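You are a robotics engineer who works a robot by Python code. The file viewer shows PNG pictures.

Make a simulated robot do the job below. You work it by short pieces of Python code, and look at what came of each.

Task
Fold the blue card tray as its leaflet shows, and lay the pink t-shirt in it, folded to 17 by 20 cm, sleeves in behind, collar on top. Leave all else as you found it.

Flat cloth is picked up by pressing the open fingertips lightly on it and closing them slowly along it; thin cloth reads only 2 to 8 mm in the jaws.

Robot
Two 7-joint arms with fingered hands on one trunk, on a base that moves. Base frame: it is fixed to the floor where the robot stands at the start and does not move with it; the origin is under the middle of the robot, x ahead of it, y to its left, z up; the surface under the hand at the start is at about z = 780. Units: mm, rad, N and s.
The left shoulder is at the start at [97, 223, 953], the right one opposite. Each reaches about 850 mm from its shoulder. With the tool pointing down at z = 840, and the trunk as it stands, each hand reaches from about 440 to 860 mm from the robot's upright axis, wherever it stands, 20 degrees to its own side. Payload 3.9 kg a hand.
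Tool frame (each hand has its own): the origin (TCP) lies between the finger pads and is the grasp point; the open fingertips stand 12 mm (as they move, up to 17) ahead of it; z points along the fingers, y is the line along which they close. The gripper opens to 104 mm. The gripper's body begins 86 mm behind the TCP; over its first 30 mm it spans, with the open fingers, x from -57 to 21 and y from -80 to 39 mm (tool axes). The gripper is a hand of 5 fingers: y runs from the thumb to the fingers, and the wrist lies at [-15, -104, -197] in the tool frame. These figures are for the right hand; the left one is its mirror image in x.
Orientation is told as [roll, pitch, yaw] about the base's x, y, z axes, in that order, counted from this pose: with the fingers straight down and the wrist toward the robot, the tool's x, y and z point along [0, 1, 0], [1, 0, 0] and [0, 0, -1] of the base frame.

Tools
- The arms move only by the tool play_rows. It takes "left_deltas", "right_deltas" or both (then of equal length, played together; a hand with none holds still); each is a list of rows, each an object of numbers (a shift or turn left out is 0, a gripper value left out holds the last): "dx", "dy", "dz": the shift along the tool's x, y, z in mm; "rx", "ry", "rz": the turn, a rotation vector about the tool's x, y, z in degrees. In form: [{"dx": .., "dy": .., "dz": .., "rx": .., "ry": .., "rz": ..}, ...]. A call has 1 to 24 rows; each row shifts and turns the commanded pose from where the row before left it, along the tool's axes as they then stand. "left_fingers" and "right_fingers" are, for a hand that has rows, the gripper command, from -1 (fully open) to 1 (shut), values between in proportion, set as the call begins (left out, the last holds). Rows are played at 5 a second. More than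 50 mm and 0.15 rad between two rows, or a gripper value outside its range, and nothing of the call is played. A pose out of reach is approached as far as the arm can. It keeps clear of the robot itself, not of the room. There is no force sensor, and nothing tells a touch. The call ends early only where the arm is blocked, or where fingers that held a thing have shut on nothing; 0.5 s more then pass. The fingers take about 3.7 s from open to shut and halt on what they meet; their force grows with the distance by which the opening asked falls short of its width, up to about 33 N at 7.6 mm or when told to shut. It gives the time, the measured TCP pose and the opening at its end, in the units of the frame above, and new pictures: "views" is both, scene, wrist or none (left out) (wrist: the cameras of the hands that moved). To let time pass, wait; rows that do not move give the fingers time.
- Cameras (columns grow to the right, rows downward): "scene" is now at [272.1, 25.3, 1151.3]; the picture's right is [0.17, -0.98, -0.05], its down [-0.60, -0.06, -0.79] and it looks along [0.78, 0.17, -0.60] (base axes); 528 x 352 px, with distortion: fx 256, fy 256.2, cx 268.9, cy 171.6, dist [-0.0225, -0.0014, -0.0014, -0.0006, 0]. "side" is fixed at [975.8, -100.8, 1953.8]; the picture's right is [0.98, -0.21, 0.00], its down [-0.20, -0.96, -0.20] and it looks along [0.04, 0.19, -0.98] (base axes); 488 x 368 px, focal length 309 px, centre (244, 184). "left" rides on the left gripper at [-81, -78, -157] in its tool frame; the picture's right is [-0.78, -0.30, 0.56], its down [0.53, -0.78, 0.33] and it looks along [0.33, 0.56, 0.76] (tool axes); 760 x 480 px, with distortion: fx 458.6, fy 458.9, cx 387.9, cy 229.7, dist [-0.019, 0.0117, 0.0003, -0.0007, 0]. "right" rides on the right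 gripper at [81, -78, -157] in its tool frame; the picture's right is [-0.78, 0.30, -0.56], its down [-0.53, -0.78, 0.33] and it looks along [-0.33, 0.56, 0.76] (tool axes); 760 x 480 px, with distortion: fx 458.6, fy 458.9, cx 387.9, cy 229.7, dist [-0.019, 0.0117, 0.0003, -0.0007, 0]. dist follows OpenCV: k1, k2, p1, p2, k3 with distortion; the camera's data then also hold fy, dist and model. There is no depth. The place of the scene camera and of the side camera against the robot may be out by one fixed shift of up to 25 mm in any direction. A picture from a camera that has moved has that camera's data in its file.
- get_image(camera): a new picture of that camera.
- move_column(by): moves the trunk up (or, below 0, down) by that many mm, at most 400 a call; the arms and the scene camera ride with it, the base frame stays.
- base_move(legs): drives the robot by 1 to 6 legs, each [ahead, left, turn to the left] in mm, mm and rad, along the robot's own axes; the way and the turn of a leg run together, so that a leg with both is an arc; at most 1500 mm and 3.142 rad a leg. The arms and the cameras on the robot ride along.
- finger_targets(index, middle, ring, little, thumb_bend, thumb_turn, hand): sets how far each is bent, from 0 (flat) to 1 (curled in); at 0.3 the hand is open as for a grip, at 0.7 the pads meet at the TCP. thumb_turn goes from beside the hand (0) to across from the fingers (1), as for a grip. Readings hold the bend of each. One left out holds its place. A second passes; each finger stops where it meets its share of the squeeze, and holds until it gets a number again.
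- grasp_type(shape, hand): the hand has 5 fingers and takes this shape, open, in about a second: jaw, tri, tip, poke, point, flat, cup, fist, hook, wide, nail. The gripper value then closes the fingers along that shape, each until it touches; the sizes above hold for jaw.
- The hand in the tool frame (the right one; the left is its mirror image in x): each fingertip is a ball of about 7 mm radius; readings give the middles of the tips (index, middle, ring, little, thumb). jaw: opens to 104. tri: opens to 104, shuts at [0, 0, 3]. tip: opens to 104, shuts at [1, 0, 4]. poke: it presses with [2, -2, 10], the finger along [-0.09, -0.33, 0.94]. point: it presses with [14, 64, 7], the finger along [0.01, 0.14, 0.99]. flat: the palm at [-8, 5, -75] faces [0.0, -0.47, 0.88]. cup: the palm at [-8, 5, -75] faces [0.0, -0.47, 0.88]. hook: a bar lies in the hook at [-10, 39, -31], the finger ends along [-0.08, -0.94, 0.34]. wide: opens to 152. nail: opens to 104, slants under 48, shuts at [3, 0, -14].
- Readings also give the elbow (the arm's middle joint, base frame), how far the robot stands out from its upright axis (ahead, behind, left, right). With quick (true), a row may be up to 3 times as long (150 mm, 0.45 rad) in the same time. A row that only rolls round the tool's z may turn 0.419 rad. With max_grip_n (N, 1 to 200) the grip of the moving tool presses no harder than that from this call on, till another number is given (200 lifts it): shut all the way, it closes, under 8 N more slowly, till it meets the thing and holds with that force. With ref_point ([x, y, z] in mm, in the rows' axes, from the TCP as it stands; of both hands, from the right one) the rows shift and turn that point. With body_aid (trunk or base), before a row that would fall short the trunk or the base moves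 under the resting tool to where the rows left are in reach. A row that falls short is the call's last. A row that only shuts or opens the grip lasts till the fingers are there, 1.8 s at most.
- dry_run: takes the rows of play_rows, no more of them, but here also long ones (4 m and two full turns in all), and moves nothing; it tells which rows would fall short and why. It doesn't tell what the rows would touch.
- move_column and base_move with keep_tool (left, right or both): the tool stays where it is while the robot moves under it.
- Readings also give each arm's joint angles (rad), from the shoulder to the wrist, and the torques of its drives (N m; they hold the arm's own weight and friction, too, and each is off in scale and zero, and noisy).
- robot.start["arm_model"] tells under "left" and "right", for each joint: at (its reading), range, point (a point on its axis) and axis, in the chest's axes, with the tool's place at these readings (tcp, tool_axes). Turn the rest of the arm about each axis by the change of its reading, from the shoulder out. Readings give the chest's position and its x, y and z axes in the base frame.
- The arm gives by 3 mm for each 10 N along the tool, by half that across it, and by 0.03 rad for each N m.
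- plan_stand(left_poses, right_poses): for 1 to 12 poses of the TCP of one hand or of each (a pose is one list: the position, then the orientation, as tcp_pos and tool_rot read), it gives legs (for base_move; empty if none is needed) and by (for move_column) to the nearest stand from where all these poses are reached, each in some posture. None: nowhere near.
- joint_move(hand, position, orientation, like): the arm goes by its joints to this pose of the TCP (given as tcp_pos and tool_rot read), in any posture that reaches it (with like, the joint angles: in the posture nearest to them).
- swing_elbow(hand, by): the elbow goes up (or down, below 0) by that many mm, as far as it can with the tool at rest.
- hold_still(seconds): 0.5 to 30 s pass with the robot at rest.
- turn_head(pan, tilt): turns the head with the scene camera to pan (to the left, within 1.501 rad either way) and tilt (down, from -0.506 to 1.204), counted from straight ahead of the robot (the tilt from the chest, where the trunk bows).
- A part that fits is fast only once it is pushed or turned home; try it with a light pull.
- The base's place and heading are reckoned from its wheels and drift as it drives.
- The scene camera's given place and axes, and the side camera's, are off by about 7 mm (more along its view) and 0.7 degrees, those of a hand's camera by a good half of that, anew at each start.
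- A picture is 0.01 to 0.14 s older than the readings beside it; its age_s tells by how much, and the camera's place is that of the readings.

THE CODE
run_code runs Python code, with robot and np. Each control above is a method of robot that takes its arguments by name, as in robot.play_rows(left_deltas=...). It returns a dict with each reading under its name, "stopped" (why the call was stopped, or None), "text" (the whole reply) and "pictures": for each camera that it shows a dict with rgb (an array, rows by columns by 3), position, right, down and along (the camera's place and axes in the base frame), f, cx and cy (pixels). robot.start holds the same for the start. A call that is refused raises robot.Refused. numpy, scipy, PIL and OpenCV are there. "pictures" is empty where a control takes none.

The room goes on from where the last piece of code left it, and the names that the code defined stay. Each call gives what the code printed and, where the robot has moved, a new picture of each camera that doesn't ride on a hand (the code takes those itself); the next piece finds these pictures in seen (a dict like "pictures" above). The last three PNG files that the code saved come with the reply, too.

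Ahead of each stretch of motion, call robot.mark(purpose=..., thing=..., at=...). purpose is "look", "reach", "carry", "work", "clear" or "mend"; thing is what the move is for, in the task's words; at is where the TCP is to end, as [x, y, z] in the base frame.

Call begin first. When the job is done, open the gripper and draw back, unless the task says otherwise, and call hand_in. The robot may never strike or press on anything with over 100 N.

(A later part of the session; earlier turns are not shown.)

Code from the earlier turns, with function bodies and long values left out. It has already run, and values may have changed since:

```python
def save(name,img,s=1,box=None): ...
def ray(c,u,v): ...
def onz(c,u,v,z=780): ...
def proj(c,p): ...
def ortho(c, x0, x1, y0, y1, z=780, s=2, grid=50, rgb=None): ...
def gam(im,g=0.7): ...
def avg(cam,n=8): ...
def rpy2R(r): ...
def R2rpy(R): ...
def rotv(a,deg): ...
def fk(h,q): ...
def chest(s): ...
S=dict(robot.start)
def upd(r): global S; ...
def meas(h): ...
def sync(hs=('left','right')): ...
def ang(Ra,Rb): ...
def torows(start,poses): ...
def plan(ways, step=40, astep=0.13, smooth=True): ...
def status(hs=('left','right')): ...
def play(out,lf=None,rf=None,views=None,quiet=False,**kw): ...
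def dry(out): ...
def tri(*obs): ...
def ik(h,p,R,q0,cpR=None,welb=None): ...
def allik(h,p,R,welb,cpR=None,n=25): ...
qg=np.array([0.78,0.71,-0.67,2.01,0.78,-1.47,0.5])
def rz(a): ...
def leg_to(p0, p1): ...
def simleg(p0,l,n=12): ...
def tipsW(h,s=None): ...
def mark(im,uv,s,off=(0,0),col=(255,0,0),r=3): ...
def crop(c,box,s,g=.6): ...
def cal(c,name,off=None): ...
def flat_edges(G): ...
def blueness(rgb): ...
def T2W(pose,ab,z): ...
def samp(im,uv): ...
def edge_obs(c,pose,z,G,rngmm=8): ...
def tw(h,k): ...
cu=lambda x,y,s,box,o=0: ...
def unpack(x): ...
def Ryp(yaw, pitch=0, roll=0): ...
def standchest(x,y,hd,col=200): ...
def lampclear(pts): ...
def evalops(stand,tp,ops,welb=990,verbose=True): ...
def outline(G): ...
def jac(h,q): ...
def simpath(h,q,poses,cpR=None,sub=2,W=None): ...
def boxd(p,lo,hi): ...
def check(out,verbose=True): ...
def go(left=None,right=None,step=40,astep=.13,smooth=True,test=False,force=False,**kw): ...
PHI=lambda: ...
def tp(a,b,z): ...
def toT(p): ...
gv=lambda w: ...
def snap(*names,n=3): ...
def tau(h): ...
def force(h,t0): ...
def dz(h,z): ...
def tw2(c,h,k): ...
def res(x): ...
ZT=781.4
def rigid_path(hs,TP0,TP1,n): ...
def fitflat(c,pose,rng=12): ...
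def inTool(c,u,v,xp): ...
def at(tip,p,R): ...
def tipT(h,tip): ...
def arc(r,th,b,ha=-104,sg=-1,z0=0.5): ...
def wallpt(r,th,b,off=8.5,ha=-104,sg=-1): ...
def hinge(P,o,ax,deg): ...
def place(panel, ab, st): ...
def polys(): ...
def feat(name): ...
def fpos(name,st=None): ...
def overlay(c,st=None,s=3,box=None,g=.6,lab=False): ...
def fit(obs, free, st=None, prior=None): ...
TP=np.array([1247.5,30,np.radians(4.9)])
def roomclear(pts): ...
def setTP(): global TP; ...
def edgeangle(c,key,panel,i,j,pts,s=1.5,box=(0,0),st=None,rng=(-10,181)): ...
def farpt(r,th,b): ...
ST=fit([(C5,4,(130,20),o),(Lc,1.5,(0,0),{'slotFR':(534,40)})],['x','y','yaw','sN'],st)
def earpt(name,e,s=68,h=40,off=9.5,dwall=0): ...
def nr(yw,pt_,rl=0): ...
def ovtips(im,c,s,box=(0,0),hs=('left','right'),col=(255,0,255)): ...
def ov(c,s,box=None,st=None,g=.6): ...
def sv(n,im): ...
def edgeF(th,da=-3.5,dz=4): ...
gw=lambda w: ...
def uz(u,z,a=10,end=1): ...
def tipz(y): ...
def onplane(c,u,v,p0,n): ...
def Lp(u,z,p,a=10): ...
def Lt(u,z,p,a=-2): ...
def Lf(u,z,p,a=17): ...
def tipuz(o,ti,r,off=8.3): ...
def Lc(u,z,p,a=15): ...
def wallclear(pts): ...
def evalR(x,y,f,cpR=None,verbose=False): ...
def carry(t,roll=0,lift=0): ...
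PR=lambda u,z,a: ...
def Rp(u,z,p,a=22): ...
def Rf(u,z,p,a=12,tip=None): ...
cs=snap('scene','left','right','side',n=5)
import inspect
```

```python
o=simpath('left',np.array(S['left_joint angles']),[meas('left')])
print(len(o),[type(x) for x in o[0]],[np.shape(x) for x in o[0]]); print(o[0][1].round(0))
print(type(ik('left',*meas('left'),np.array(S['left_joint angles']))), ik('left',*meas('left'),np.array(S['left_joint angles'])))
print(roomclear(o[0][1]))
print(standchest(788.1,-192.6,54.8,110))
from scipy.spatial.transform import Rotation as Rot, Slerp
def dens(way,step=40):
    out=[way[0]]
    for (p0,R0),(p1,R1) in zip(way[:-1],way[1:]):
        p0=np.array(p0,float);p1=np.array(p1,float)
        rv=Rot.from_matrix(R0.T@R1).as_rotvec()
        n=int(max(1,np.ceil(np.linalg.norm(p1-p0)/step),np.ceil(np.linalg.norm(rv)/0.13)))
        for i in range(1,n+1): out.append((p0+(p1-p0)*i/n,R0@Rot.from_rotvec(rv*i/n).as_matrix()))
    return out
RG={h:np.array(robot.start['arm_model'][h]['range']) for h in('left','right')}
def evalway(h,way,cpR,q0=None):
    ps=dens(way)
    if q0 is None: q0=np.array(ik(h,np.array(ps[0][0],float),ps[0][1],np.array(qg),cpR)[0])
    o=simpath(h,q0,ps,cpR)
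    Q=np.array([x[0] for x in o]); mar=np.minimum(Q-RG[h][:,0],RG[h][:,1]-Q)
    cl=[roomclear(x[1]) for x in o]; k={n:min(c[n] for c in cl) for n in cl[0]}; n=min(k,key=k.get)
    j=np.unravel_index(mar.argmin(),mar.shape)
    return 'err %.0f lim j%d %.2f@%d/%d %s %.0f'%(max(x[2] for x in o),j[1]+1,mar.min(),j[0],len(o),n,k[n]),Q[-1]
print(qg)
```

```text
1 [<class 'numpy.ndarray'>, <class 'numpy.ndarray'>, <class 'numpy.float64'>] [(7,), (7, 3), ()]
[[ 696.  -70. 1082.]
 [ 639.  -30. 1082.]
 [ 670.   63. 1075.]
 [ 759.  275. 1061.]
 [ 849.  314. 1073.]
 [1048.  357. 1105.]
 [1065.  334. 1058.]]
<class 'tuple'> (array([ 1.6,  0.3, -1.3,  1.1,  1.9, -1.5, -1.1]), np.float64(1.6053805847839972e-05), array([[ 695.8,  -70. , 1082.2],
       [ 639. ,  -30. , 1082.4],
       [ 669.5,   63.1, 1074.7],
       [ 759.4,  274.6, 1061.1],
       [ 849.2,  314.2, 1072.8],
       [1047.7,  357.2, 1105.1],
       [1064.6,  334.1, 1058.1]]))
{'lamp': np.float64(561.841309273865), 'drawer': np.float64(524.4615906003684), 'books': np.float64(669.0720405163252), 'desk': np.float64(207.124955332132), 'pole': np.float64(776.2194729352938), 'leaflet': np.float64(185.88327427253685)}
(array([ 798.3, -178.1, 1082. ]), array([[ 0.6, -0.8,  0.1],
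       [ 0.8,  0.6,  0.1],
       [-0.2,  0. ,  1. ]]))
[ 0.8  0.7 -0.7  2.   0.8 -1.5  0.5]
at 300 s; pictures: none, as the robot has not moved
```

```python
Z0=ZT+11
def wayC(x,yg,ytop=570,yend=205):
    return [((x,yg,Z0+60),Ryp(92,0)),((x,yg,Z0),Ryp(92,0)),((x,yg+40,Z0+150),Ryp(91,10)),((x,ytop,Z0+345),Ryp(90,25)),((x,yend+30,Z0+20),Ryp(90,20)),((x,yend,Z0+5),Ryp(90,20)),((x,yend-10,Z0+70),Ryp(90,20))]
for bx,by,col in [(735,-200,110),(735,-240,110),(735,-280,110),(735,-240,200),(735,-280,200),(735,-200,200),(735,-240,280),(735,-240,30)]:
    cpR=standchest(bx,by,90,col)
    print(bx,by,col)
    wl=wayC(565,419)+[((560,425,Z0+60),Ryp(90,0)),((560,425,Z0),Ryp(90,0)),((560,375,Z0+60),Ryp(90,10)),((560,325,Z0+10),Ryp(90,20))]
    wr=wayC(900,431)+[((835,505,Z0+60),Ryp(90,0)),((835,505,Z0),Ryp(90,0)),((835,375,Z0+130),Ryp(90,10)),((835,245,Z0+10),Ryp(90,20))]
    print('   L',evalway('left',wl,cpR)[0],'  R',evalway('right',wr,cpR)[0])
```

```text
735 -200 110
   L err 57 lim j4 0.00@25/40 desk 56   R err 54 lim j4 0.00@25/48 desk -20
735 -240 110
   L err 9 lim j4 0.00@27/40 desk 58   R err 7 lim j4 0.00@27/48 desk -11
735 -280 110
   L err 1257 lim j4 0.00@12/40 desk 83   R err 1285 lim j1 0.00@12/48 desk 77
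735 -240 200
   L err 0 lim j4 0.24@27/40 desk 89   R err 1282 lim j4 0.00@35/48 desk 73
735 -280 200
   L err 92 lim j4 0.20@10/40 desk 94   R err 1347 lim j1 0.00@11/48 desk 136
735 -200 200
   L err 0 lim j4 0.12@27/40 desk 86   R err 0 lim j4 0.13@27/48 desk 58
735 -240 280
   L err 1269 lim j1 0.00@13/40 desk 136   R err 1335 lim j4 0.00@2/48 drawer -72
735 -240 30
   L err 46 lim j4 0.00@24/40 desk 29   R err 43 lim j4 0.00@24/48 desk -63
at 300 s; pictures: none, as the robot has not moved
```

```python
def evalway(h,way,cpR,q0=None):
    ps=dens(way,25)
    if q0 is None: q0=np.array(ik(h,np.array(ps[0][0],float),ps[0][1],np.array(qg),cpR)[0])
    o=simpath(h,q0,ps,cpR)
    Q=np.array([x[0] for x in o]); mar=np.minimum(Q-RG[h][:,0],RG[h][:,1]-Q)
    cl=[roomclear(x[1]) for x in o]; k={n:min(c[n] for c in cl) for n in cl[0]}; n=min(k,key=k.get)
    j=np.unravel_index(mar.argmin(),mar.shape)
    return 'err %.0f lim j%d %.2f@%d/%d j4 %.2f..%.2f %s %.0f lamp %.0f'%(max(x[2] for x in o),j[1]+1,mar.min(),j[0],len(o),Q[:,3].min(),Q[:,3].max(),n,k[n],k['lamp']),Q[-1]
for bx,by,col in [(735,-200,200),(735,-215,200),(735,-215,170),(735,-230,170),(760,-215,185),(710,-215,185)]:
    cpR=standchest(bx,by,90,col)
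    print(bx,by,col)
    wl=wayC(565,419,570,215)+[((560,435,Z0+60),Ryp(90,0)),((560,435,Z0),Ryp(90,10)),((560,385,Z0+60),Ryp(90,10)),((560,335,Z0+10),Ryp(90,20))]
    wr=wayC(900,431,570,215)+[((835,515,Z0+60),Ryp(90,10)),((835,515,Z0),Ryp(90,0)),((835,385,Z0+130),Ryp(90,10)),((835,255,Z0+10),Ryp(90,20))]
    a,ql=evalway('left',wl,cpR); b,qr=evalway('right',wr,cpR)
    print('   L',a,'  R',b)
    for yl,yr in [(235,365),(365,235)]:
        wl=[wl[-1],((570,yl,Z0+60),Ryp(0,0)),((570,yl,Z0),Ryp(0,0)),((740,yl,Z0+150),Ryp(0,0)),((900,yl,Z0+10),Ryp(0,-10)),((755,yl,Z0+60),Ryp(0,0)),((755,yl,Z0),Ryp(0,0)),((900,yl,Z0+290),Ryp(0,0))]
        wr=[wr[-1],((570,yr,Z0+60),Ryp(180,0)),((570,yr,Z0),Ryp(180,0)),((740,yr,Z0+150),Ryp(180,0)),((900,yr,Z0+10),Ryp(180,10)),((755,yr,Z0+60),Ryp(180,0)),((755,yr,Z0),Ryp(180,0)),((900,yr,Z0+290),Ryp(180,0))]
        print('      hem L',yl,evalway('left',wl,cpR,ql)[0],'  R',evalway('right',wr,cpR,qr)[0])
        wl=wl[:1];wr=wr[:1]
```

```text
735 -200 200
   L err 0 lim j4 0.15@43/64 j4 0.93..2.36 desk 85 lamp 602   R err 0 lim j4 0.15@43/76 j4 0.29..2.36 desk 61 lamp 192
      hem L 235 err 0 lim j2 0.32@35/59 j4 1.10..1.88 desk 85 lamp 602   R err 1127 lim j2 0.00@13/59 j4 0.03..2.03 desk 61 lamp 197
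      hem L 365 err 1107 lim j2 0.00@33/59 j4 0.03..1.83 desk 85 lamp 414   R err 0 lim j2 0.40@16/59 j4 1.16..2.03 desk 61 lamp 211
735 -215 200
   L err 0 lim j4 0.19@43/64 j4 0.80..2.32 desk 85 lamp 597   R err 16 lim j4 0.20@43/76 j4 0.30..2.32 desk 68 lamp 183
      hem L 235 err 0 lim j2 0.29@35/59 j4 1.01..1.83 desk 85 lamp 597   R err 53 lim j2 0.00@14/59 j4 0.03..1.98 desk 68 lamp 203
      hem L 365 err 153 lim j2 0.00@34/59 j4 0.03..1.77 desk 85 lamp 588   R err 0 lim j2 0.38@16/59 j4 1.08..1.98 desk 68 lamp 201
735 -215 170
   L err 0 lim j4 0.09@43/64 j4 0.85..2.42 desk 75 lamp 601   R err 0 lim j4 0.10@43/76 j4 0.45..2.42 desk 34 lamp 199
      hem L 235 err 0 lim j2 0.32@35/59 j4 1.14..1.93 desk 75 lamp 601   R err 1226 lim j2 0.00@13/59 j4 0.03..2.09 desk 34 lamp 176
      hem L 365 err 477 lim j2 0.00@33/59 j4 0.03..2.51 desk 75 lamp 430   R err 0 lim j6 0.37@58/59 j4 1.21..2.09 desk 34 lamp 209
735 -230 170
   L err 0 lim j4 0.14@43/64 j4 0.70..2.37 desk 76 lamp 596   R err 874 lim j4 0.00@59/76 j4 0.03..2.51 drawer -15 lamp 169
      hem L 235 err 0 lim j2 0.30@35/59 j4 1.06..1.88 desk 76 lamp 596   R err 676 lim j1 0.00@0/59 j4 0.69..2.51 drawer -21 lamp 130
      hem L 365 err 885 lim j4 0.00@38/59 j4 0.03..2.51 desk 76 lamp 564   R err 637 lim j1 0.00@0/59 j4 1.82..2.51 drawer -20 lamp 106
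760 -215 185
   L err 0 lim j4 0.14@43/64 j4 0.84..2.38 desk 81 lamp 575   R err 889 lim j4 0.00@59/76 j4 0.03..2.35 desk 54 lamp 183
      hem L 235 err 0 lim j2 0.39@35/59 j4 1.17..1.87 desk 81 lamp 575   R err 132 lim j3 0.00@1/59 j4 0.03..2.01 desk 74 lamp 190
      hem L 365 err 36 lim j2 0.00@58/59 j4 0.04..1.84 desk 81 lamp 570   R err 120 lim j3 0.00@1/59 j4 1.06..2.01 desk 98 lamp 190
710 -215 185
   L err 0 lim j4 0.16@43/64 j4 0.81..2.35 desk 80 lamp 622   R err 0 lim j4 0.14@43/76 j4 0.29..2.38 desk 54 lamp 196
      hem L 235 err 0 lim j2 0.23@35/59 j4 0.97..1.88 desk 80 lamp 622   R err 1141 lim j2 0.00@16/59 j4 0.03..2.07 desk 54 lamp 215
      hem L 365 err 245 lim j2 0.00@34/59 j4 0.03..1.82 desk 80 lamp 614   R err 0 lim j6 0.40@58/59 j4 1.23..2.07 desk 54 lamp 218
at 300 s; pictures: none, as the robot has not moved
```

```python
p0=np.array(S['robot x, y, heading']); p1=np.array([735,-205,np.pi/2])
l=leg_to(p0,p1); print(l, np.round(simleg(p0,l,4),2))
robot.mark(purpose='reach',thing='pink t-shirt',at=[900,431,792])
r=robot.base_move(legs=[[float(v) for v in l]]); upd(r); sync(); print(r['stopped'],r['robot x, y, heading'])
r=robot.move_column(by=70); upd(r); sync(); print(r['stopped'],r['chest position'],r['trunk travel left (down, up)'])
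status()
cs=snap('scene','left','right','side',n=5)
sv('o1.png',ortho(cs[0],480,1330,0,720,z=782,s=1.4,grid=50))
sv('o2.png',ortho(cs[3],480,1330,0,720,z=782,s=1.4,grid=50))
```

```text
[-28.304521732988416, 47.616799348436565, 0.6137963267948966] [[ 788.1 -192.6    1. ]
 [ 769.7 -193.1    1.2]
 [ 751.7 -197.2    1.4]
 [ 735.  -205.     1.6]]
None [738.4, -207.5, 1.579]
None [739.7, -219.9, 1157.5] [-273.0, 118.0]
left tcp [701.5 349.7 966.6] rpy [ -0.5   5.6 -18.2] err [0. 0. 0.] 0.0deg w 79.5 elbow [492.0, 134.0, 1080.0] q [1.35, 0.11, -0.77, 0.9, 1.38, -1.78, -1.19]
right tcp [905.8 267.7 965.6] rpy [  0.2   7.3 160.6] err [0. 0. 0.] 0.0deg w 56.8 elbow [1164.0, 50.0, 1042.0] q [1.11, 0.71, -0.76, 1.75, 1.44, -1.58, -0.38]
at 304 s; pictures: scene, side, o1.png, o2.png
```

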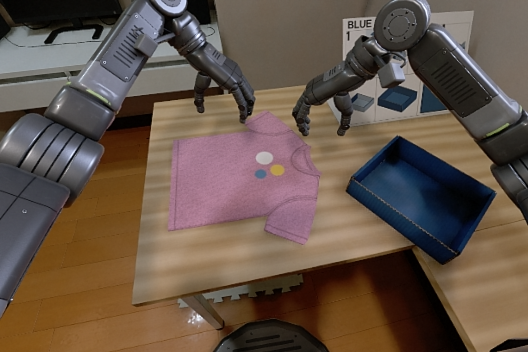

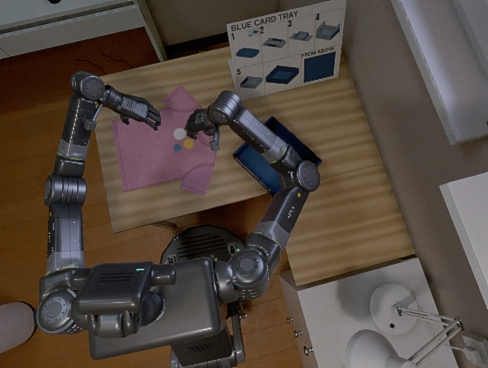

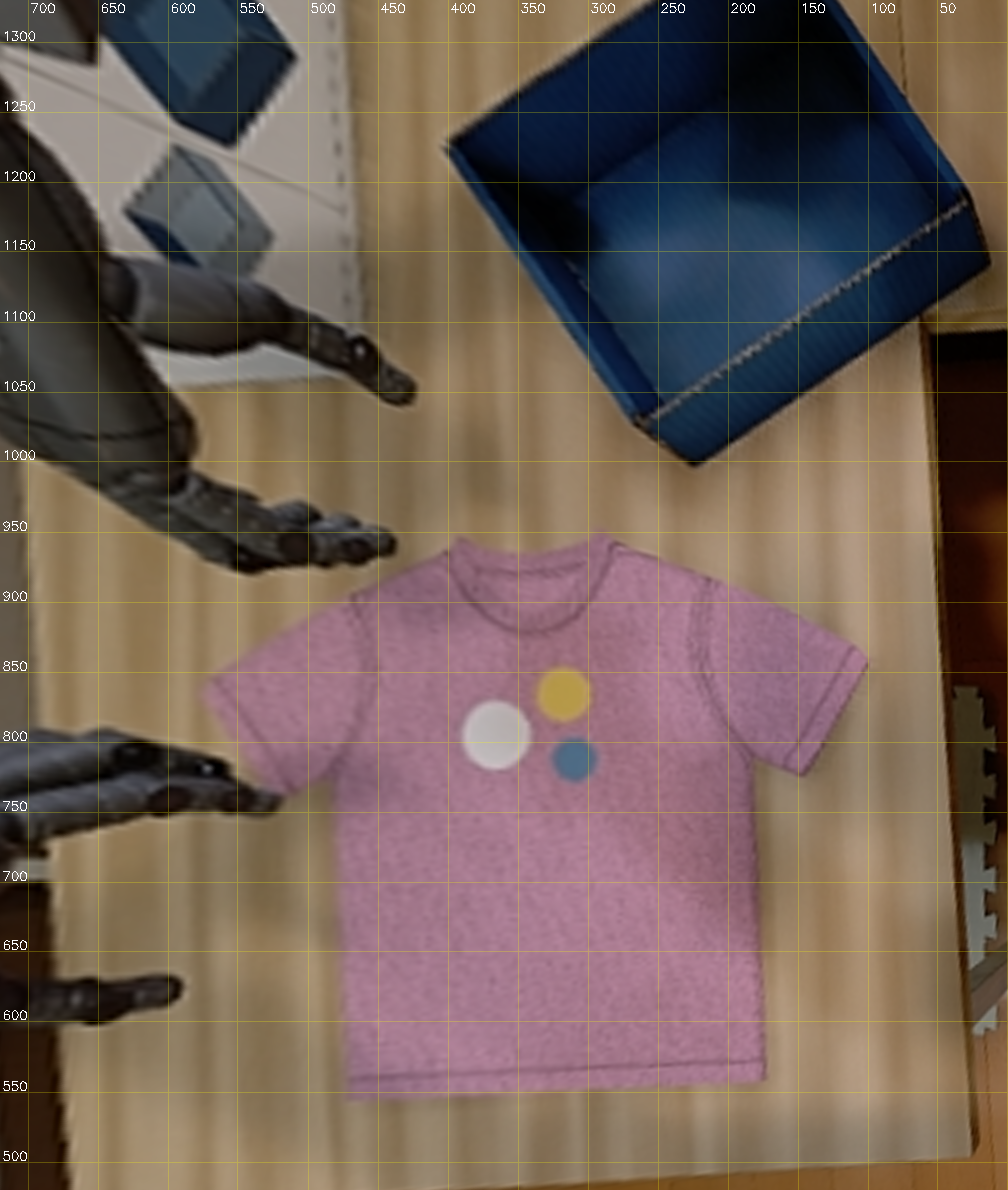

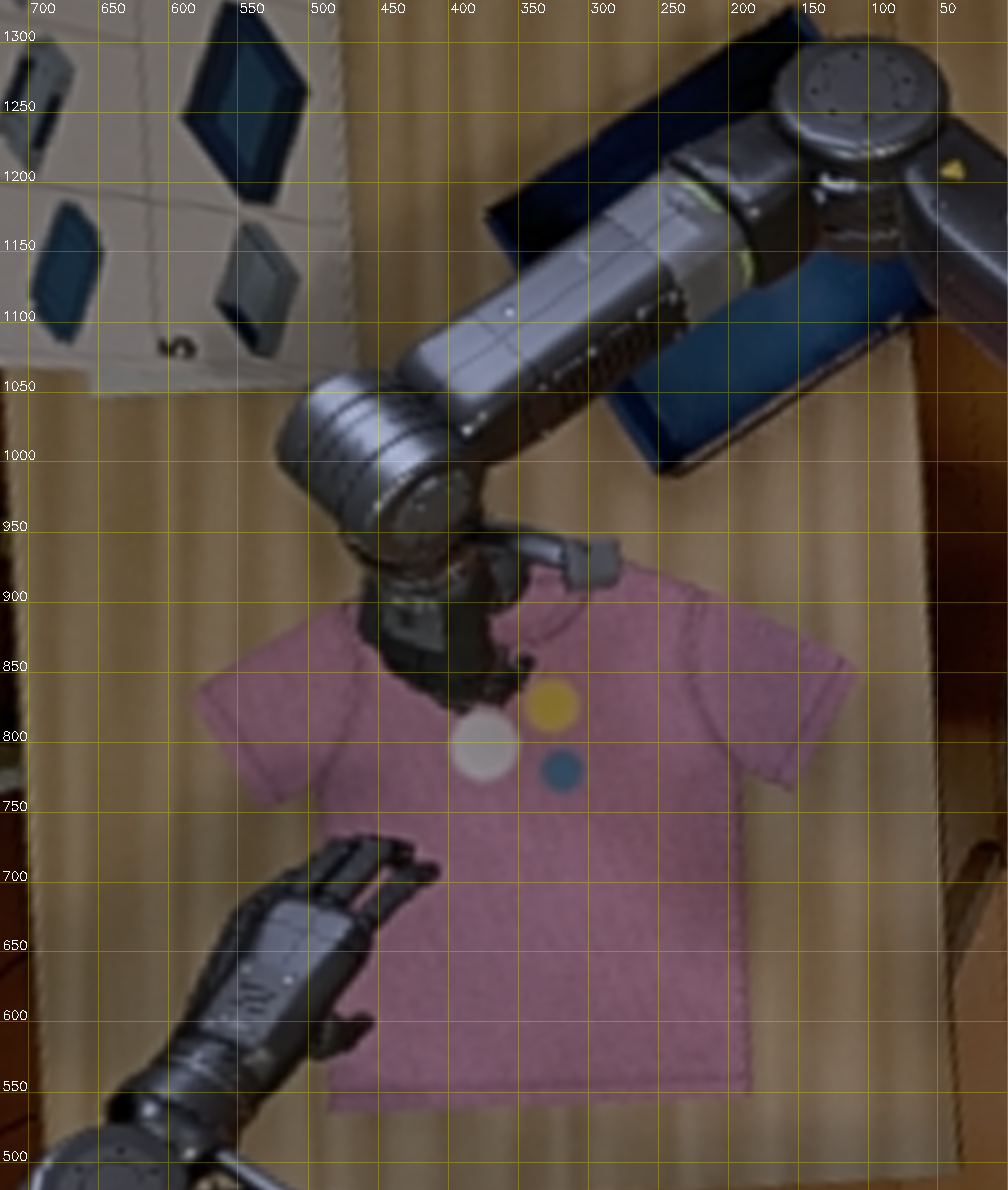

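```python
import cv2
def orth(c,x0,x1,y0,y1,z=783,s=1.5):
    # robot-side view: x to the right, y up
    xs=np.arange(x0,x1,1/s); ys=np.arange(y1,y0,-1/s)
    X,Y=np.meshgrid(xs,ys); P=np.stack([X,Y,np.full_like(X,z)],-1).reshape(-1,3)
    d=P-np.array(c['position']); zc=d@np.array(c['along']); xn=d@np.array(c['right'])/zc; yn=d@np.array(c['down'])/zc
    k=c.get('dist',[0,0,0,0,0]); r2=xn*xn+yn*yn; rad=1+k[0]*r2+k[1]*r2*r2+k[4]*r2**3
    xd=xn*rad+2*k[2]*xn*yn+k[3]*(r2+2*xn*xn); yd=yn*rad+k[2]*(r2+2*yn*yn)+2*k[3]*xn*yn
    u=c['f']*xd+c['cx']; v=c.get('fy',c['f'])*yd+c['cy']
    bad=(zc<10)|(r2>2.5); u[bad]=-100; v[bad]=-100
    return cv2.remap(c['rgb'],u.reshape(X.shape).astype('f4'),v.reshape(X.shape).astype('f4'),cv2.INTER_CUBIC)
def grid(im,x0,x1,y0,y1,s,g=50,pts=()):
    im=np.ascontiguousarray(im); o=im.copy()
    for x in range(int(np.ceil(x0/g)*g),int(x1),g): cv2.line(o,(int((x-x0)*s),0),(int((x-x0)*s),im.shape[0]),(255,255,0),1)
    for y in range(int(np.ceil(y0/g)*g),int(y1),g): cv2.line(o,(0,int((y1-y)*s)),(im.shape[1],int((y1-y)*s)),(255,255,0),1)
    im=cv2.addWeighted(o,0.3,im,0.7,0)
    for x in range(int(np.ceil(x0/g)*g),int(x1),g): cv2.putText(im,str(x),(int((x-x0)*s)+2,12),0,0.4,(255,255,255),1)
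    for y in range(int(np.ceil(y0/g)*g),int(y1),g): cv2.putText(im,str(y),(2,int((y1-y)*s)-2),0,0.4,(255,255,255),1)
    for p in pts: cv2.circle(im,(int(round((p[0]-x0)*s)),int(round((y1-p[1])*s))),3,(0,255,0),1)
    return im
def top(c,b=(500,1000,60,620),z=783,s=1.7,g=0.8,pts=(),gr=50): return grid(gam(orth(c,*b,z=z,s=s),g),*b,s,gr,pts)
print(proj(cs[0],np.array([800,300,783.])), {k:v for k,v in cs[0].items() if k!='rgb'})
PTS=[(946,393),(948,290),(841,574),(861,100),(545,471),(559,173),(778,481),(789,183)]
sv('o1.png',top(cs[0],pts=PTS)); sv('o2.png',top(cs[1],pts=PTS)); sv('o3.png',top(cs[2],pts=PTS))
```

```text
1.194], 'left_joint torques': [14.8, -0.6, 3.19, 5.25, 0.5, 0.13, 0.16], 'left_elbow': [492.0, 134.0, 1080.0], 'right_tcp_pos': [905.8, 267.7, 965.6], 'right_tool_rot': [0.004, 0.127, 2.803], 'right_width': 56.8, 'right_shape': 'jaw', 'right_bend': [0.48, 0.49, 0.49, 0.48, 0.47, 1.0], 'right_fingertips': [[6.0, 35.2, 3.9], [-10.7, 35.3, 3.5], [-27.3, 35.1, 0.5], [-42.3, 38.5, -11.7], [-0.5, -35.9, 2.7]], 'right_joint angles': [1.107, 0.714, -0.761, 1.747, 1.44, -1.578, -0.384], 'right_joint torques': [13.82, 5.01, 8.39, 2.24, 0.17, 0.67, -0.02], 'right_elbow': [1164.0, 50.0, 1042.0], 'trunk travel left (down, up)': [-273.0, 118.0], 'robot x, y, heading': [738.3, -207.5, 1.579], 'stands out': [660.0, 380.0, 320.0, 510.0], 'chest position': [739.7, -219.9, 1157.5], 'chest axes': [[-0.0069, 0.9985, -0.0552], [-1.0, -0.0068, 0.0011], [0.0007, 0.0552, 0.9985]], 'head pan, tilt': [-0.148, 0.848], 'pictures': {'scene': {'position': array([ 272.1,   25.3, 1151.3]), 'right': array([ 0.2, -1. , -0.1]), 'down': array([-0.6, -0.1, -0.8]), 'along': array([ 0.8,  0.2, -0.6]), 'f': 256.0, 'cx': 268.9, 'cy': 171.6, 'fy': 256.2, 'dist': array([-0., -0., -0., -0.,  0.]), 'model':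 'radial', 'age_s': 0.026, 'rgb': array([[[104,  93,  81],
        [106,  94,  83],
        [105,  94,  82],
        ...,
        [103,  93,  84],
        [103,  93,  85],
        [101,  91,  83]],

       [[104,  93,  81],
        [106,  94,  82],
        [105,  94,  82],
        ...,
        [104,  94,  86],
        [103,  93,  84],
        [101,  91,  83]],

       [[104,  93,  82],
        [106,  94,  82],
        [105,  93,  81],
        ...,
        [104,  94,  85],
        [104,  93,  84],
        [104,  93,  85]],

       ...,

       [[ 64,  24,   6],
        [ 64,  24,   5],
        [ 64,  24,   5],
        ...,
        [139,  89,  36],
        [137,  89,  36],
        [138,  89,  37]],

       [[ 63,  23,   4],
        [ 65,  24,   5],
        [ 65,  24,   5],
        ...,
        [140,  91,  38],
        [139,  90,  37],
        [139,  90,  37]],

       [[ 62,  21,   2],
        [ 64,  23,   4],
        [ 65,  24,   5],
        ...,
        [139,  88,  36],
        [139,  89,  37],
        [138,  89,  37]]], shape=(352, 528, 3), dtype=uint8)}, 'right': {'position': array([ 514.1,  129. , 1088.6]), 'right': array([ 0.3, -0.8,  0.6]), 'down': array([-0.8, -0.5, -0.3]), 'along': array([ 0.6, -0.3, -0.8]), 'f': 458.6, 'cx': 387.9, 'cy': 229.7, 'fy': 458.9, 'dist': array([-0.,  0.,  0., -0.,  0.]), 'model': 'radial', 'age_s': 0.022, 'rgb': array([[[144, 104, 122],
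        [146, 105, 122],
        [146, 105, 122],
        ...,
        [ 81,  78,  74],
        [ 90,  89,  88],
        [104, 104, 102]],

       [[145, 106, 123],
        [146, 106, 123],
        [147, 106, 124],
        ...,
        [ 98,  95,  91],
        [112, 110, 108],
        [122, 121, 119]],

       [[146, 106, 123],
        [146, 106, 122],
        [148, 106, 124],
        ...,
        [119, 117, 114],
        [131, 128, 126],
        [136, 134, 131]],

       ...,

       [[107,  81,  57],
        [106,  79,  55],
        [105,  78,  54],
        ...,
        [ 45,  33,  25],
        [ 45,  31,  25],
        [ 44,  30,  23]],

       [[107,  80,  56],
        [105,  78,  54],
        [106,  78,  55],
        ...,
        [ 45,  33,  25],
        [ 45,  32,  24],
        [ 43,  31,  23]],

       [[104,  79,  53],
        [105,  78,  54],
        [106,  78,  56],
        ...,
        [ 46,  31,  25],
        [ 44,  30,  22],
        [ 42,  29,  21]]], shape=(480, 760, 3), dtype=uint8)}, 'left': {'position': array([ 313. ,  380.7, 1102.2]), 'right': array([-0.3, -0.8, -0.6]), 'down': array([-0.8,  0.5, -0.3]), 'along': array([ 0.6,  0.3, -0.8]), 'f': 458.6, 'cx': 387.9, 'cy': 229.7, 'fy': 458.9, 'dist': array([-0.,  0.,  0., -0.,  0.]), 'model': 'radial', 'age_s': 0.025, 'rgb': array([[[ 93,  85,  79],
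        [ 94,  86,  79],
        [ 95,  88,  81],
        ...,
        [142, 122,  99],
        [142, 122,  99],
        [140, 120,  96]],

       [[ 93,  85,  78],
        [ 93,  86,  78],
        [ 93,  86,  79],
        ...,
        [142, 121,  98],
        [141, 121,  98],
        [138, 119,  95]],

       [[ 94,  87,  79],
        [ 93,  87,  80],
        [ 93,  87,  79],
        ...,
        [140, 121,  98],
        [140, 121,  97],
        [139, 120,  96]],

       ...,

       [[ 44,  40,  32],
        [ 44,  40,  33],
        [ 46,  40,  33],
        ...,
        [135, 133, 123],
        [137, 135, 125],
        [137, 135, 124]],

       [[ 45,  42,  35],
        [ 45,  42,  35],
        [ 45,  41,  34],
        ...,
        [137, 134, 124],
        [138, 135, 125],
        [138, 136, 125]],

       [[ 47,  43,  37],
        [ 47,  43,  36],
        [ 47,  42,  37],
        ...,
        [138, 135, 125],
        [137, 135, 125],
        [136, 135, 124]]], shape=(480, 760, 3), dtype=uint8)}, 'side': {'position': array([ 975.8, -100.8, 1953.8]), 'right': array([ 1. , -0.2,  0. ]), 'down': array([-0.2, -1. , -0.2]), 'along': array([ 0. ,  0.2, -1. ]), 'f': 308.6, 'cx': 244.0, 'cy': 184.0, 'age_s': 0.045, 'rgb': array([[[106, 113, 116],
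        [101, 108, 111],
        [101, 108, 112],
        ...,
        [104, 105, 110],
        [109, 112, 117],
        [113, 115, 122]],

       [[104, 111, 114],
        [101, 108, 111],
        [101, 107, 112],
        ...,
        [101, 101, 106],
        [104, 107, 113],
        [114, 117, 124]],

       [[103, 109, 111],
        [101, 106, 111],
        [100, 106, 111],
        ...,
        [ 99,  99, 104],
        [103, 105, 111],
        [111, 113, 119]],

       ...,

       [[ 77,  44,   9],
        [ 76,  44,   8],
        [ 78,  45,  10],
        ...,
        [ 90,  88,  86],
        [ 92,  90,  87],
        [ 96,  93,  90]],

       [[ 76,  43,   8],
        [ 76,  44,   8],
        [ 76,  43,   8],
        ...,
        [ 97,  95,  94],
        [ 89,  87,  85],
        [ 91,  89,  87]],

       [[ 75,  40,   7],
        [ 75,  42,   8],
        [ 74,  40,   5],
        ...,
        [ 99,  97,  97],
        [ 98,  97,  96],
        [ 89,  88,  87]]], shape=(368, 488, 3), dtype=uint8)}}, 'arm_model': {'left': {'at': [-0.42953, 1.4303, 1.54165, 2.03261, 1.61426, -1.71601, 0.32446], 'range': [[-1.15192, 2.96706], [-0.40143, 2.56563], [-2.56563, 2.56563], [0.03491, 2.51327], [-2.86234, 2.86234], [-2.00713, 2.00713], [-3.00197, 3.00197]], 'point': [[37.6, 151.4, 0.5], [37.5, 220.9, 0.6], [31.7, 318.2, -11.7], [27.0, 548.1, -22.7], [70.2, 536.4, 65.4], [155.9, 471.1, 240.6], [201.1, 471.2, 209.2]], 'axis': [[0.0007, -1.0, -0.0022], [0.9101, 0.0015, -0.4143], [0.0587, -0.9904, 0.1253], [0.8978, -0.0025, -0.4404], [-0.4169, 0.3174, -0.8518], [-0.1807, -0.9473, -0.2645], [-0.8211, -0.0028, 0.5708]], 'slides': [False, False, False, False, False, False, False], 'tcp': [316.7, 456.8, 85.8], 'tool_axes': [[-0.0013, 1.0, 0.0029], [0.95, 0.0003, 0.3122], [0.3122, 0.0032, -0.95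]]}, 'right': {'at': [2.11185, 0.13945, -1.3069, 1.46887, -2.0087, 1.71182, -1.89892], 'range': [[-1.15192, 2.96706], [-0.40143, 2.56563], [-2.56563, 2.56563], [0.03491, 2.51327], [-2.86234, 2.86234], [-2.00713, 2.00713], [-3.00197, 3.00197]], 'point': [[37.8, -155.7, -0.2], [37.8, -225.2, -0.4], [121.1, -238.9, 49.9], [315.2, -251.8, 173.2], [338.4, -165.9, 216.1], [351.9, 26.6, 287.1], [397.1, 26.8, 255.7]], 'axis': [[0.0007, -1.0, -0.0022], [0.517, 0.0022, -0.856], [0.8478, -0.1395, 0.5117], [-0.5299, -0.2604, 0.8071], [0.0656, 0.9362, 0.3452], [-0.541, 0.3241, -0.7761], [0.8209, 0.0029, -0.571]], 'slides': [False, False, False, False, False, False, False], 'tcp': [512.7, 42.3, 132.4], 'tool_axes': [[-0.0013, 1.0, 0.0032], [0.9501, 0.0003, 0.312], [0.312, 0.0034, -0.9501]]}}, "left joints allow a turn about the tool's z of": [0.698, -3.84], "right joints allow a turn about the tool's z of": [3.142, -2.618], 'stopped in row 4 (left hand)': 'the arm was blocked; the commanded pose is now the measured one'}}
at 304 s; pictures: o1.png, o2.png, o3.png
```

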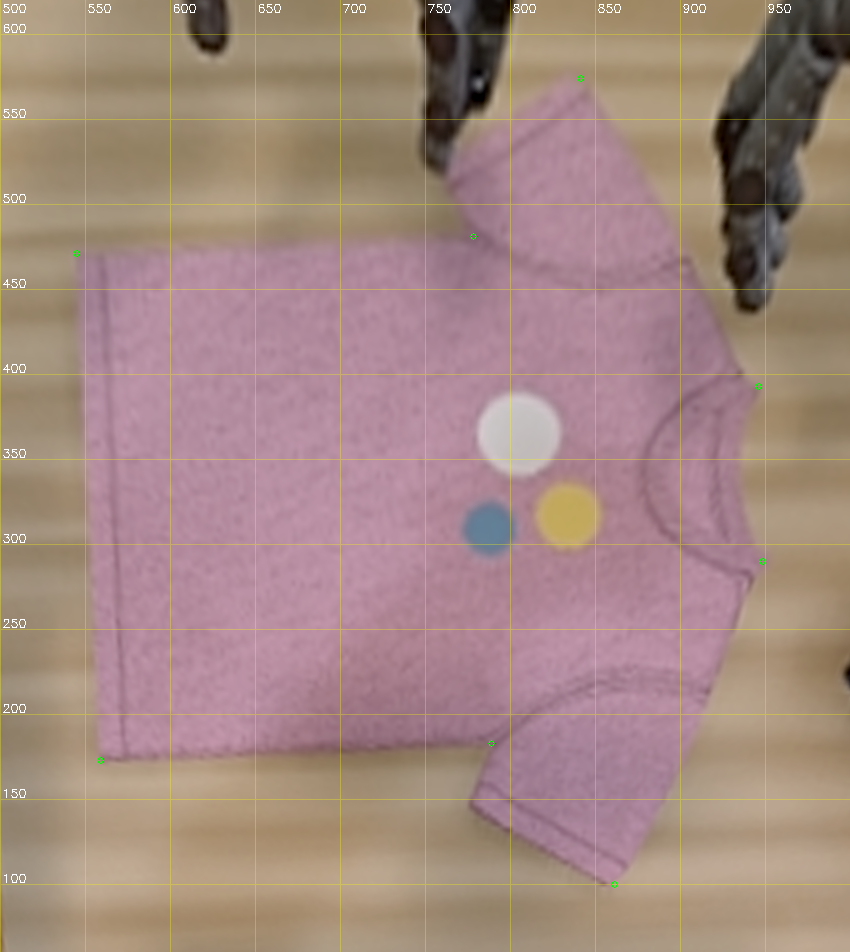

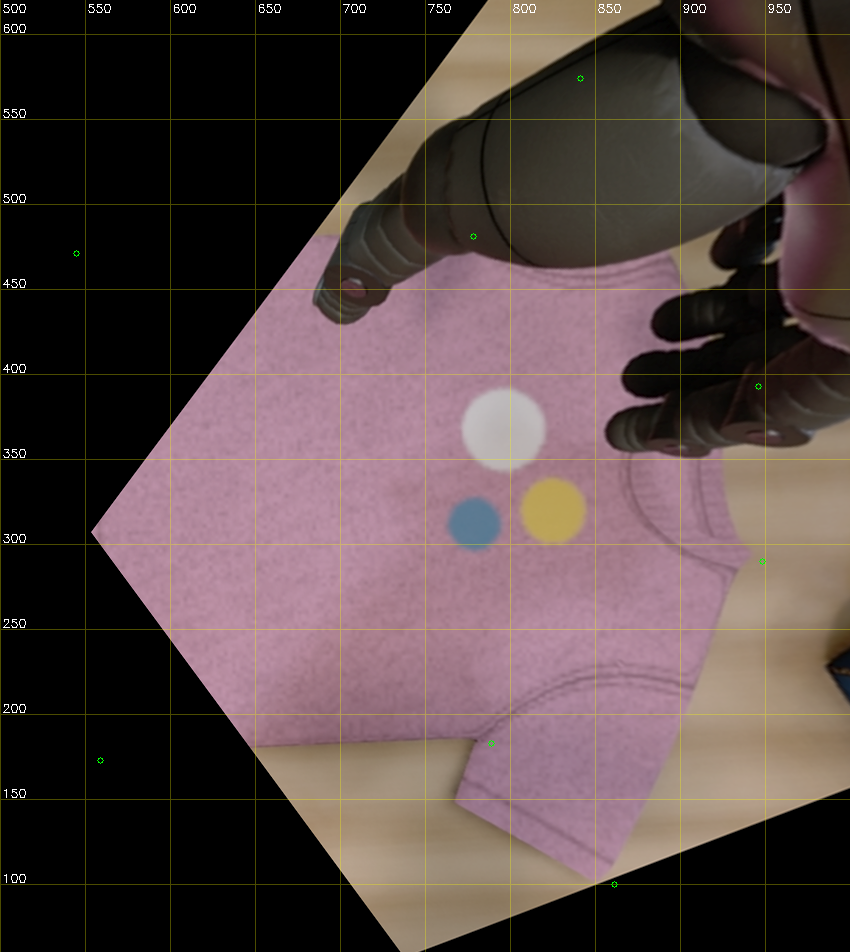

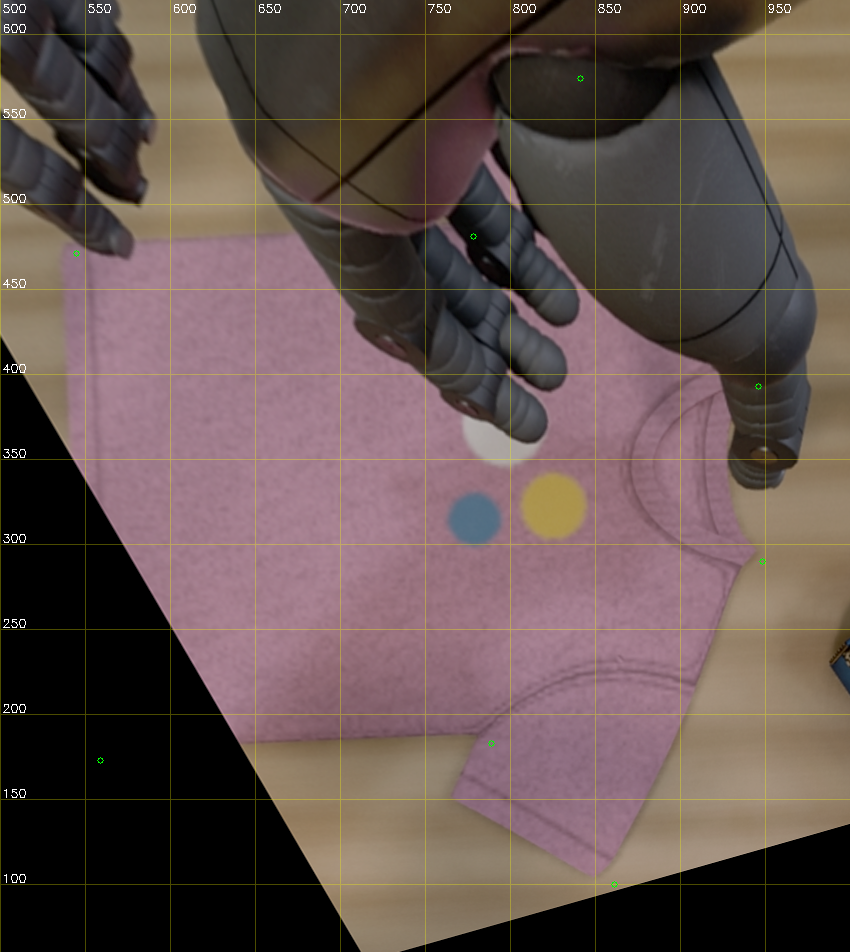

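```python
_snap0=snap
SCX=np.array([-9.,4,0])
def snap(*names,n=3):
    o=_snap0(*names,n=n)
    for nm,c in zip(names,o):
        if nm=='scene': c['position']=np.array(c['position'])+SCX
    return o
SO=np.array([543.5,326.5]); SA=2.55
def sh(u,v,z):
    a=np.radians(SA); return np.array([SO[0]+u*np.cos(a)-v*np.sin(a),SO[1]+u*np.sin(a)+v*np.cos(a),z])
Rc_=Ryp(90+SA,-0.7)
Lw=[(sh(22,87,Z0+60),Rc_),(sh(22,87,Z0+22),Rc_)]; Rw=[(sh(347,87,Z0+60),Rc_),(sh(347,87,Z0+22),Rc_)]
r=go(left=Lw,right=Rw,test=True); print(r['text'][:600])
```

```text
check left 16 rows; least clearance desk 115 | limit j6 0.27 | err 0 | elbow z 958..1074 end [405.  52. 958.]
 check right 16 rows; least clearance desk 129 | limit j6 0.45 | err 0 | elbow z 984..1042 end [1074.   77.  984.]
dry: every row is in reach
left fingertips at the last pose, as now bent (base frame): [[566.0, 461.0, 811.0], [549.0, 461.0, 811.0], [532.0, 461.0, 815.0], [518.0, 459.0, 829.0], [564.0, 366.0, 813.0]]
right fingertips at the last pose, as now bent (base frame): [[880.0, 464.0, 812.0], [897.0, 464.0, 812.0], [914.0, 465.0, 816.0], [927.0, 469.0, 828.0], [889.0, 393.0, 814.0]]
every row is in reach
left fingertips at the last pose, as now bent (base frame): [[566.0, 461.0, 811.0], [549.0, 461.0, 811.0], [532.0, 461.0, 815.0], [518.0, 459.0, 829.0], [564.0, 366.0, 813.0]]
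right fingertips at the last pose, as now bent (base frame): [[880.0, 464.0, 812.0], [897.0, 464.0, 812.0], [914.0, 465.0, 816.0], [927.0, 469.0, 828.0], [889.0, 393.0, 814.0]]
at 304 s; pictures: scene, side
```

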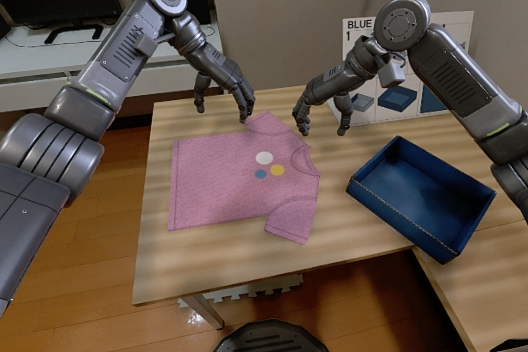

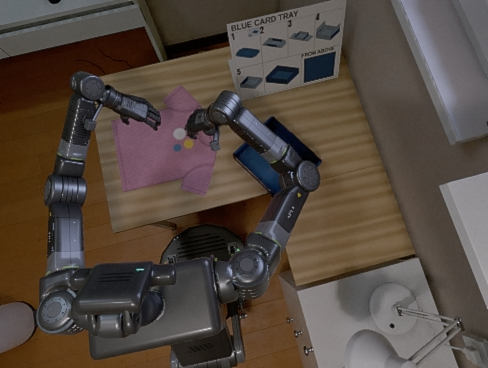

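```python
robot.mark(purpose='reach',thing='pink t-shirt, far fold line at hem and shoulder',at=[float(v) for v in sh(347,87,Z0)])
Lw=[(sh(22,87,Z0+50),Rc_),(sh(22,87,Z0+14),Rc_)]; Rw=[(sh(347,87,Z0+50),Rc_),(sh(347,87,Z0+14),Rc_)]
r=go(left=Lw,right=Rw,lf=gv(46),rf=gv(46))
cs=snap('scene','left','right',n=3)
print(np.round(tipsW('left'),1)); print(np.round(tipsW('right'),1))
sv('o1.png',cs[1]['rgb']); sv('o2.png',cs[2]['rgb'])
sv('o3.png',np.hstack([top(cs[1],(500,700,320,520),s=2.5,pts=[sh(22,87,0),sh(0,149.5,0),sh(0,0,0)]),top(cs[2],(800,1000,320,520),s=2.5,pts=[sh(347,87,0),sh(396,51.5,0),sh(357,125.5,0)])]))
```

```text
check left 16 rows; least clearance desk 110 | limit j6 0.27 | err 0 | elbow z 955..1074 end [407.  50. 955.]
 check right 16 rows; least clearance desk 125 | limit j6 0.45 | err 0 | elbow z 980..1042 end [1073.   76.  980.]
left tcp [560.9 413.9 807.7] rpy [-0.1  0.5 92.6] err [-0.7 -0.5  1.3] 0.2deg w 46.0 elbow [398.0, 51.0, 960.0] q [0.88, 0.4, -0.77, 1.36, 0.43, -1.25, 0.65]
right tcp [886.7 428.4 808.2] rpy [-0.4  0.5 92.4] err [ 0.4 -0.5  1.8] 0.5deg w 45.5 elbow [1072.0, 73.0, 982.0] q [0.98, 0.4, -0.92, 1.28, 0.52, -1.18, 0.65]
[[565.7 444.  803.6]
 [548.8 443.6 803.2]
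 [532.9 443.3 806.9]
 [517.3 445.1 819.1]
 [562.6 383.4 804.8]]
[[880.  457.7 804.6]
 [896.2 458.8 804.1]
 [914.1 460.5 808. ]
 [927.2 463.8 820. ]
 [888.3 397.  805.6]]
at 308 s; pictures: scene, side, o1.png, o2.png, o3.png
```

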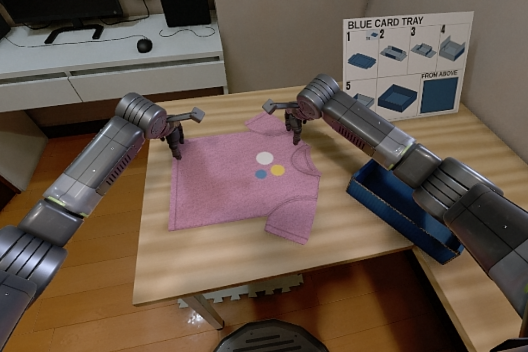

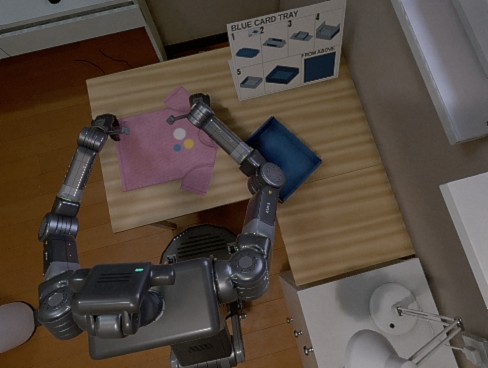

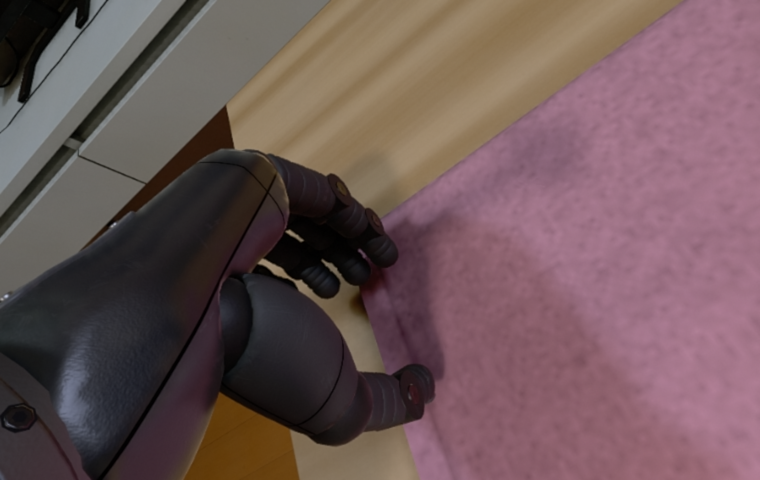

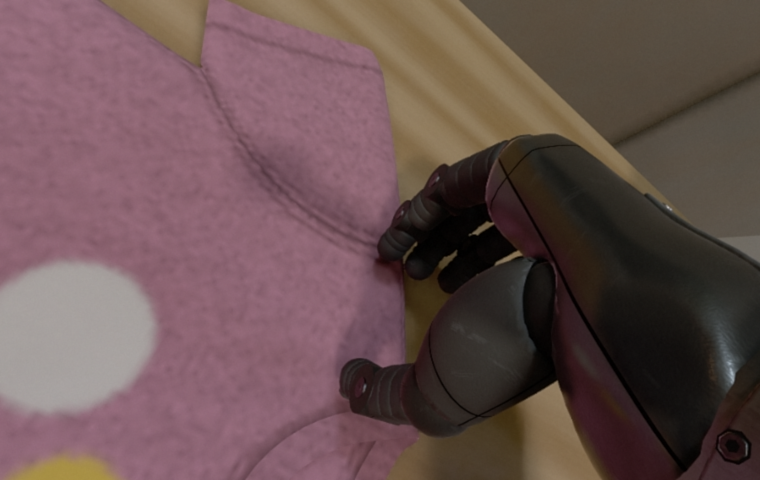

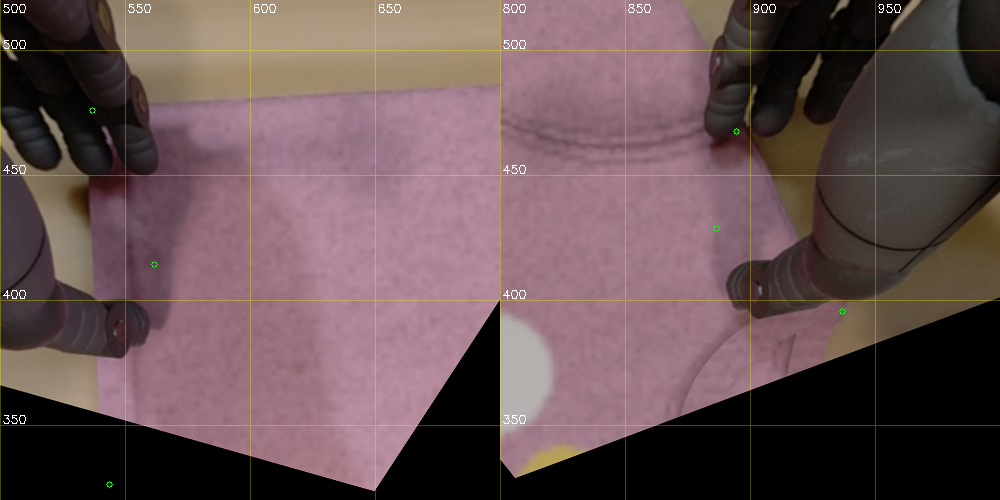

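```python
t0L=tau('left'); t0R=tau('right')
Rc_=Ryp(90+SA,-1.8)
r=go(left=[(sh(22,87,Z0+3),Rc_),(sh(22,87,790.3),Rc_)],right=[(sh(346,87,Z0+3),Rc_),(sh(346,87,790.0),Rc_)],step=8)
print(np.round(tipsW('left'),1)); print(np.round(tipsW('right'),1))
print(force('left',t0L),force('right',t0R))
cs=snap('left','right',n=3)
sv('o1.png',np.hstack([crop(cs[0],(260,170,520,470),2),crop(cs[1],(260,170,520,470),2)]))
```

```text
check left 3 rows; least clearance desk 108 | limit j6 0.77 | err 0 | elbow z 958..960 end [405.  52. 958.]
 check right 3 rows; least clearance desk 118 | limit j2 0.77 | err 0 | elbow z 977..980 end [1065.   75.  977.]
left tcp [560.6 414.6 793.9] rpy [ 0.   1.3 92.5] err [-1.   0.2  3.6] 0.5deg w 46.2 elbow [402.0, 50.0, 957.0] q [0.88, 0.39, -0.78, 1.31, 0.43, -1.23, 0.64]
right tcp [885.3 429.3 794. ] rpy [-0.2  1.2 92.4] err [0.  0.5 4. ] 0.7deg w 45.5 elbow [1067.0, 73.0, 978.0] q [0.97, 0.38, -0.92, 1.23, 0.52, -1.15, 0.64]
[[565.4 444.6 789.4]
 [548.5 444.3 789. ]
 [532.7 444.  792.7]
 [517.1 446.  804.9]
 [562.2 384.1 791.4]]
[[878.6 458.6 790.1]
 [895.6 459.2 788.9]
 [912.7 461.4 793.4]
 [925.8 464.9 805.3]
 [886.9 397.9 791.8]]
[-0.9 -5.4  6. ] [ 1.9 -2.6  5.4]
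at 309 s; pictures: scene, side, o1.png
```

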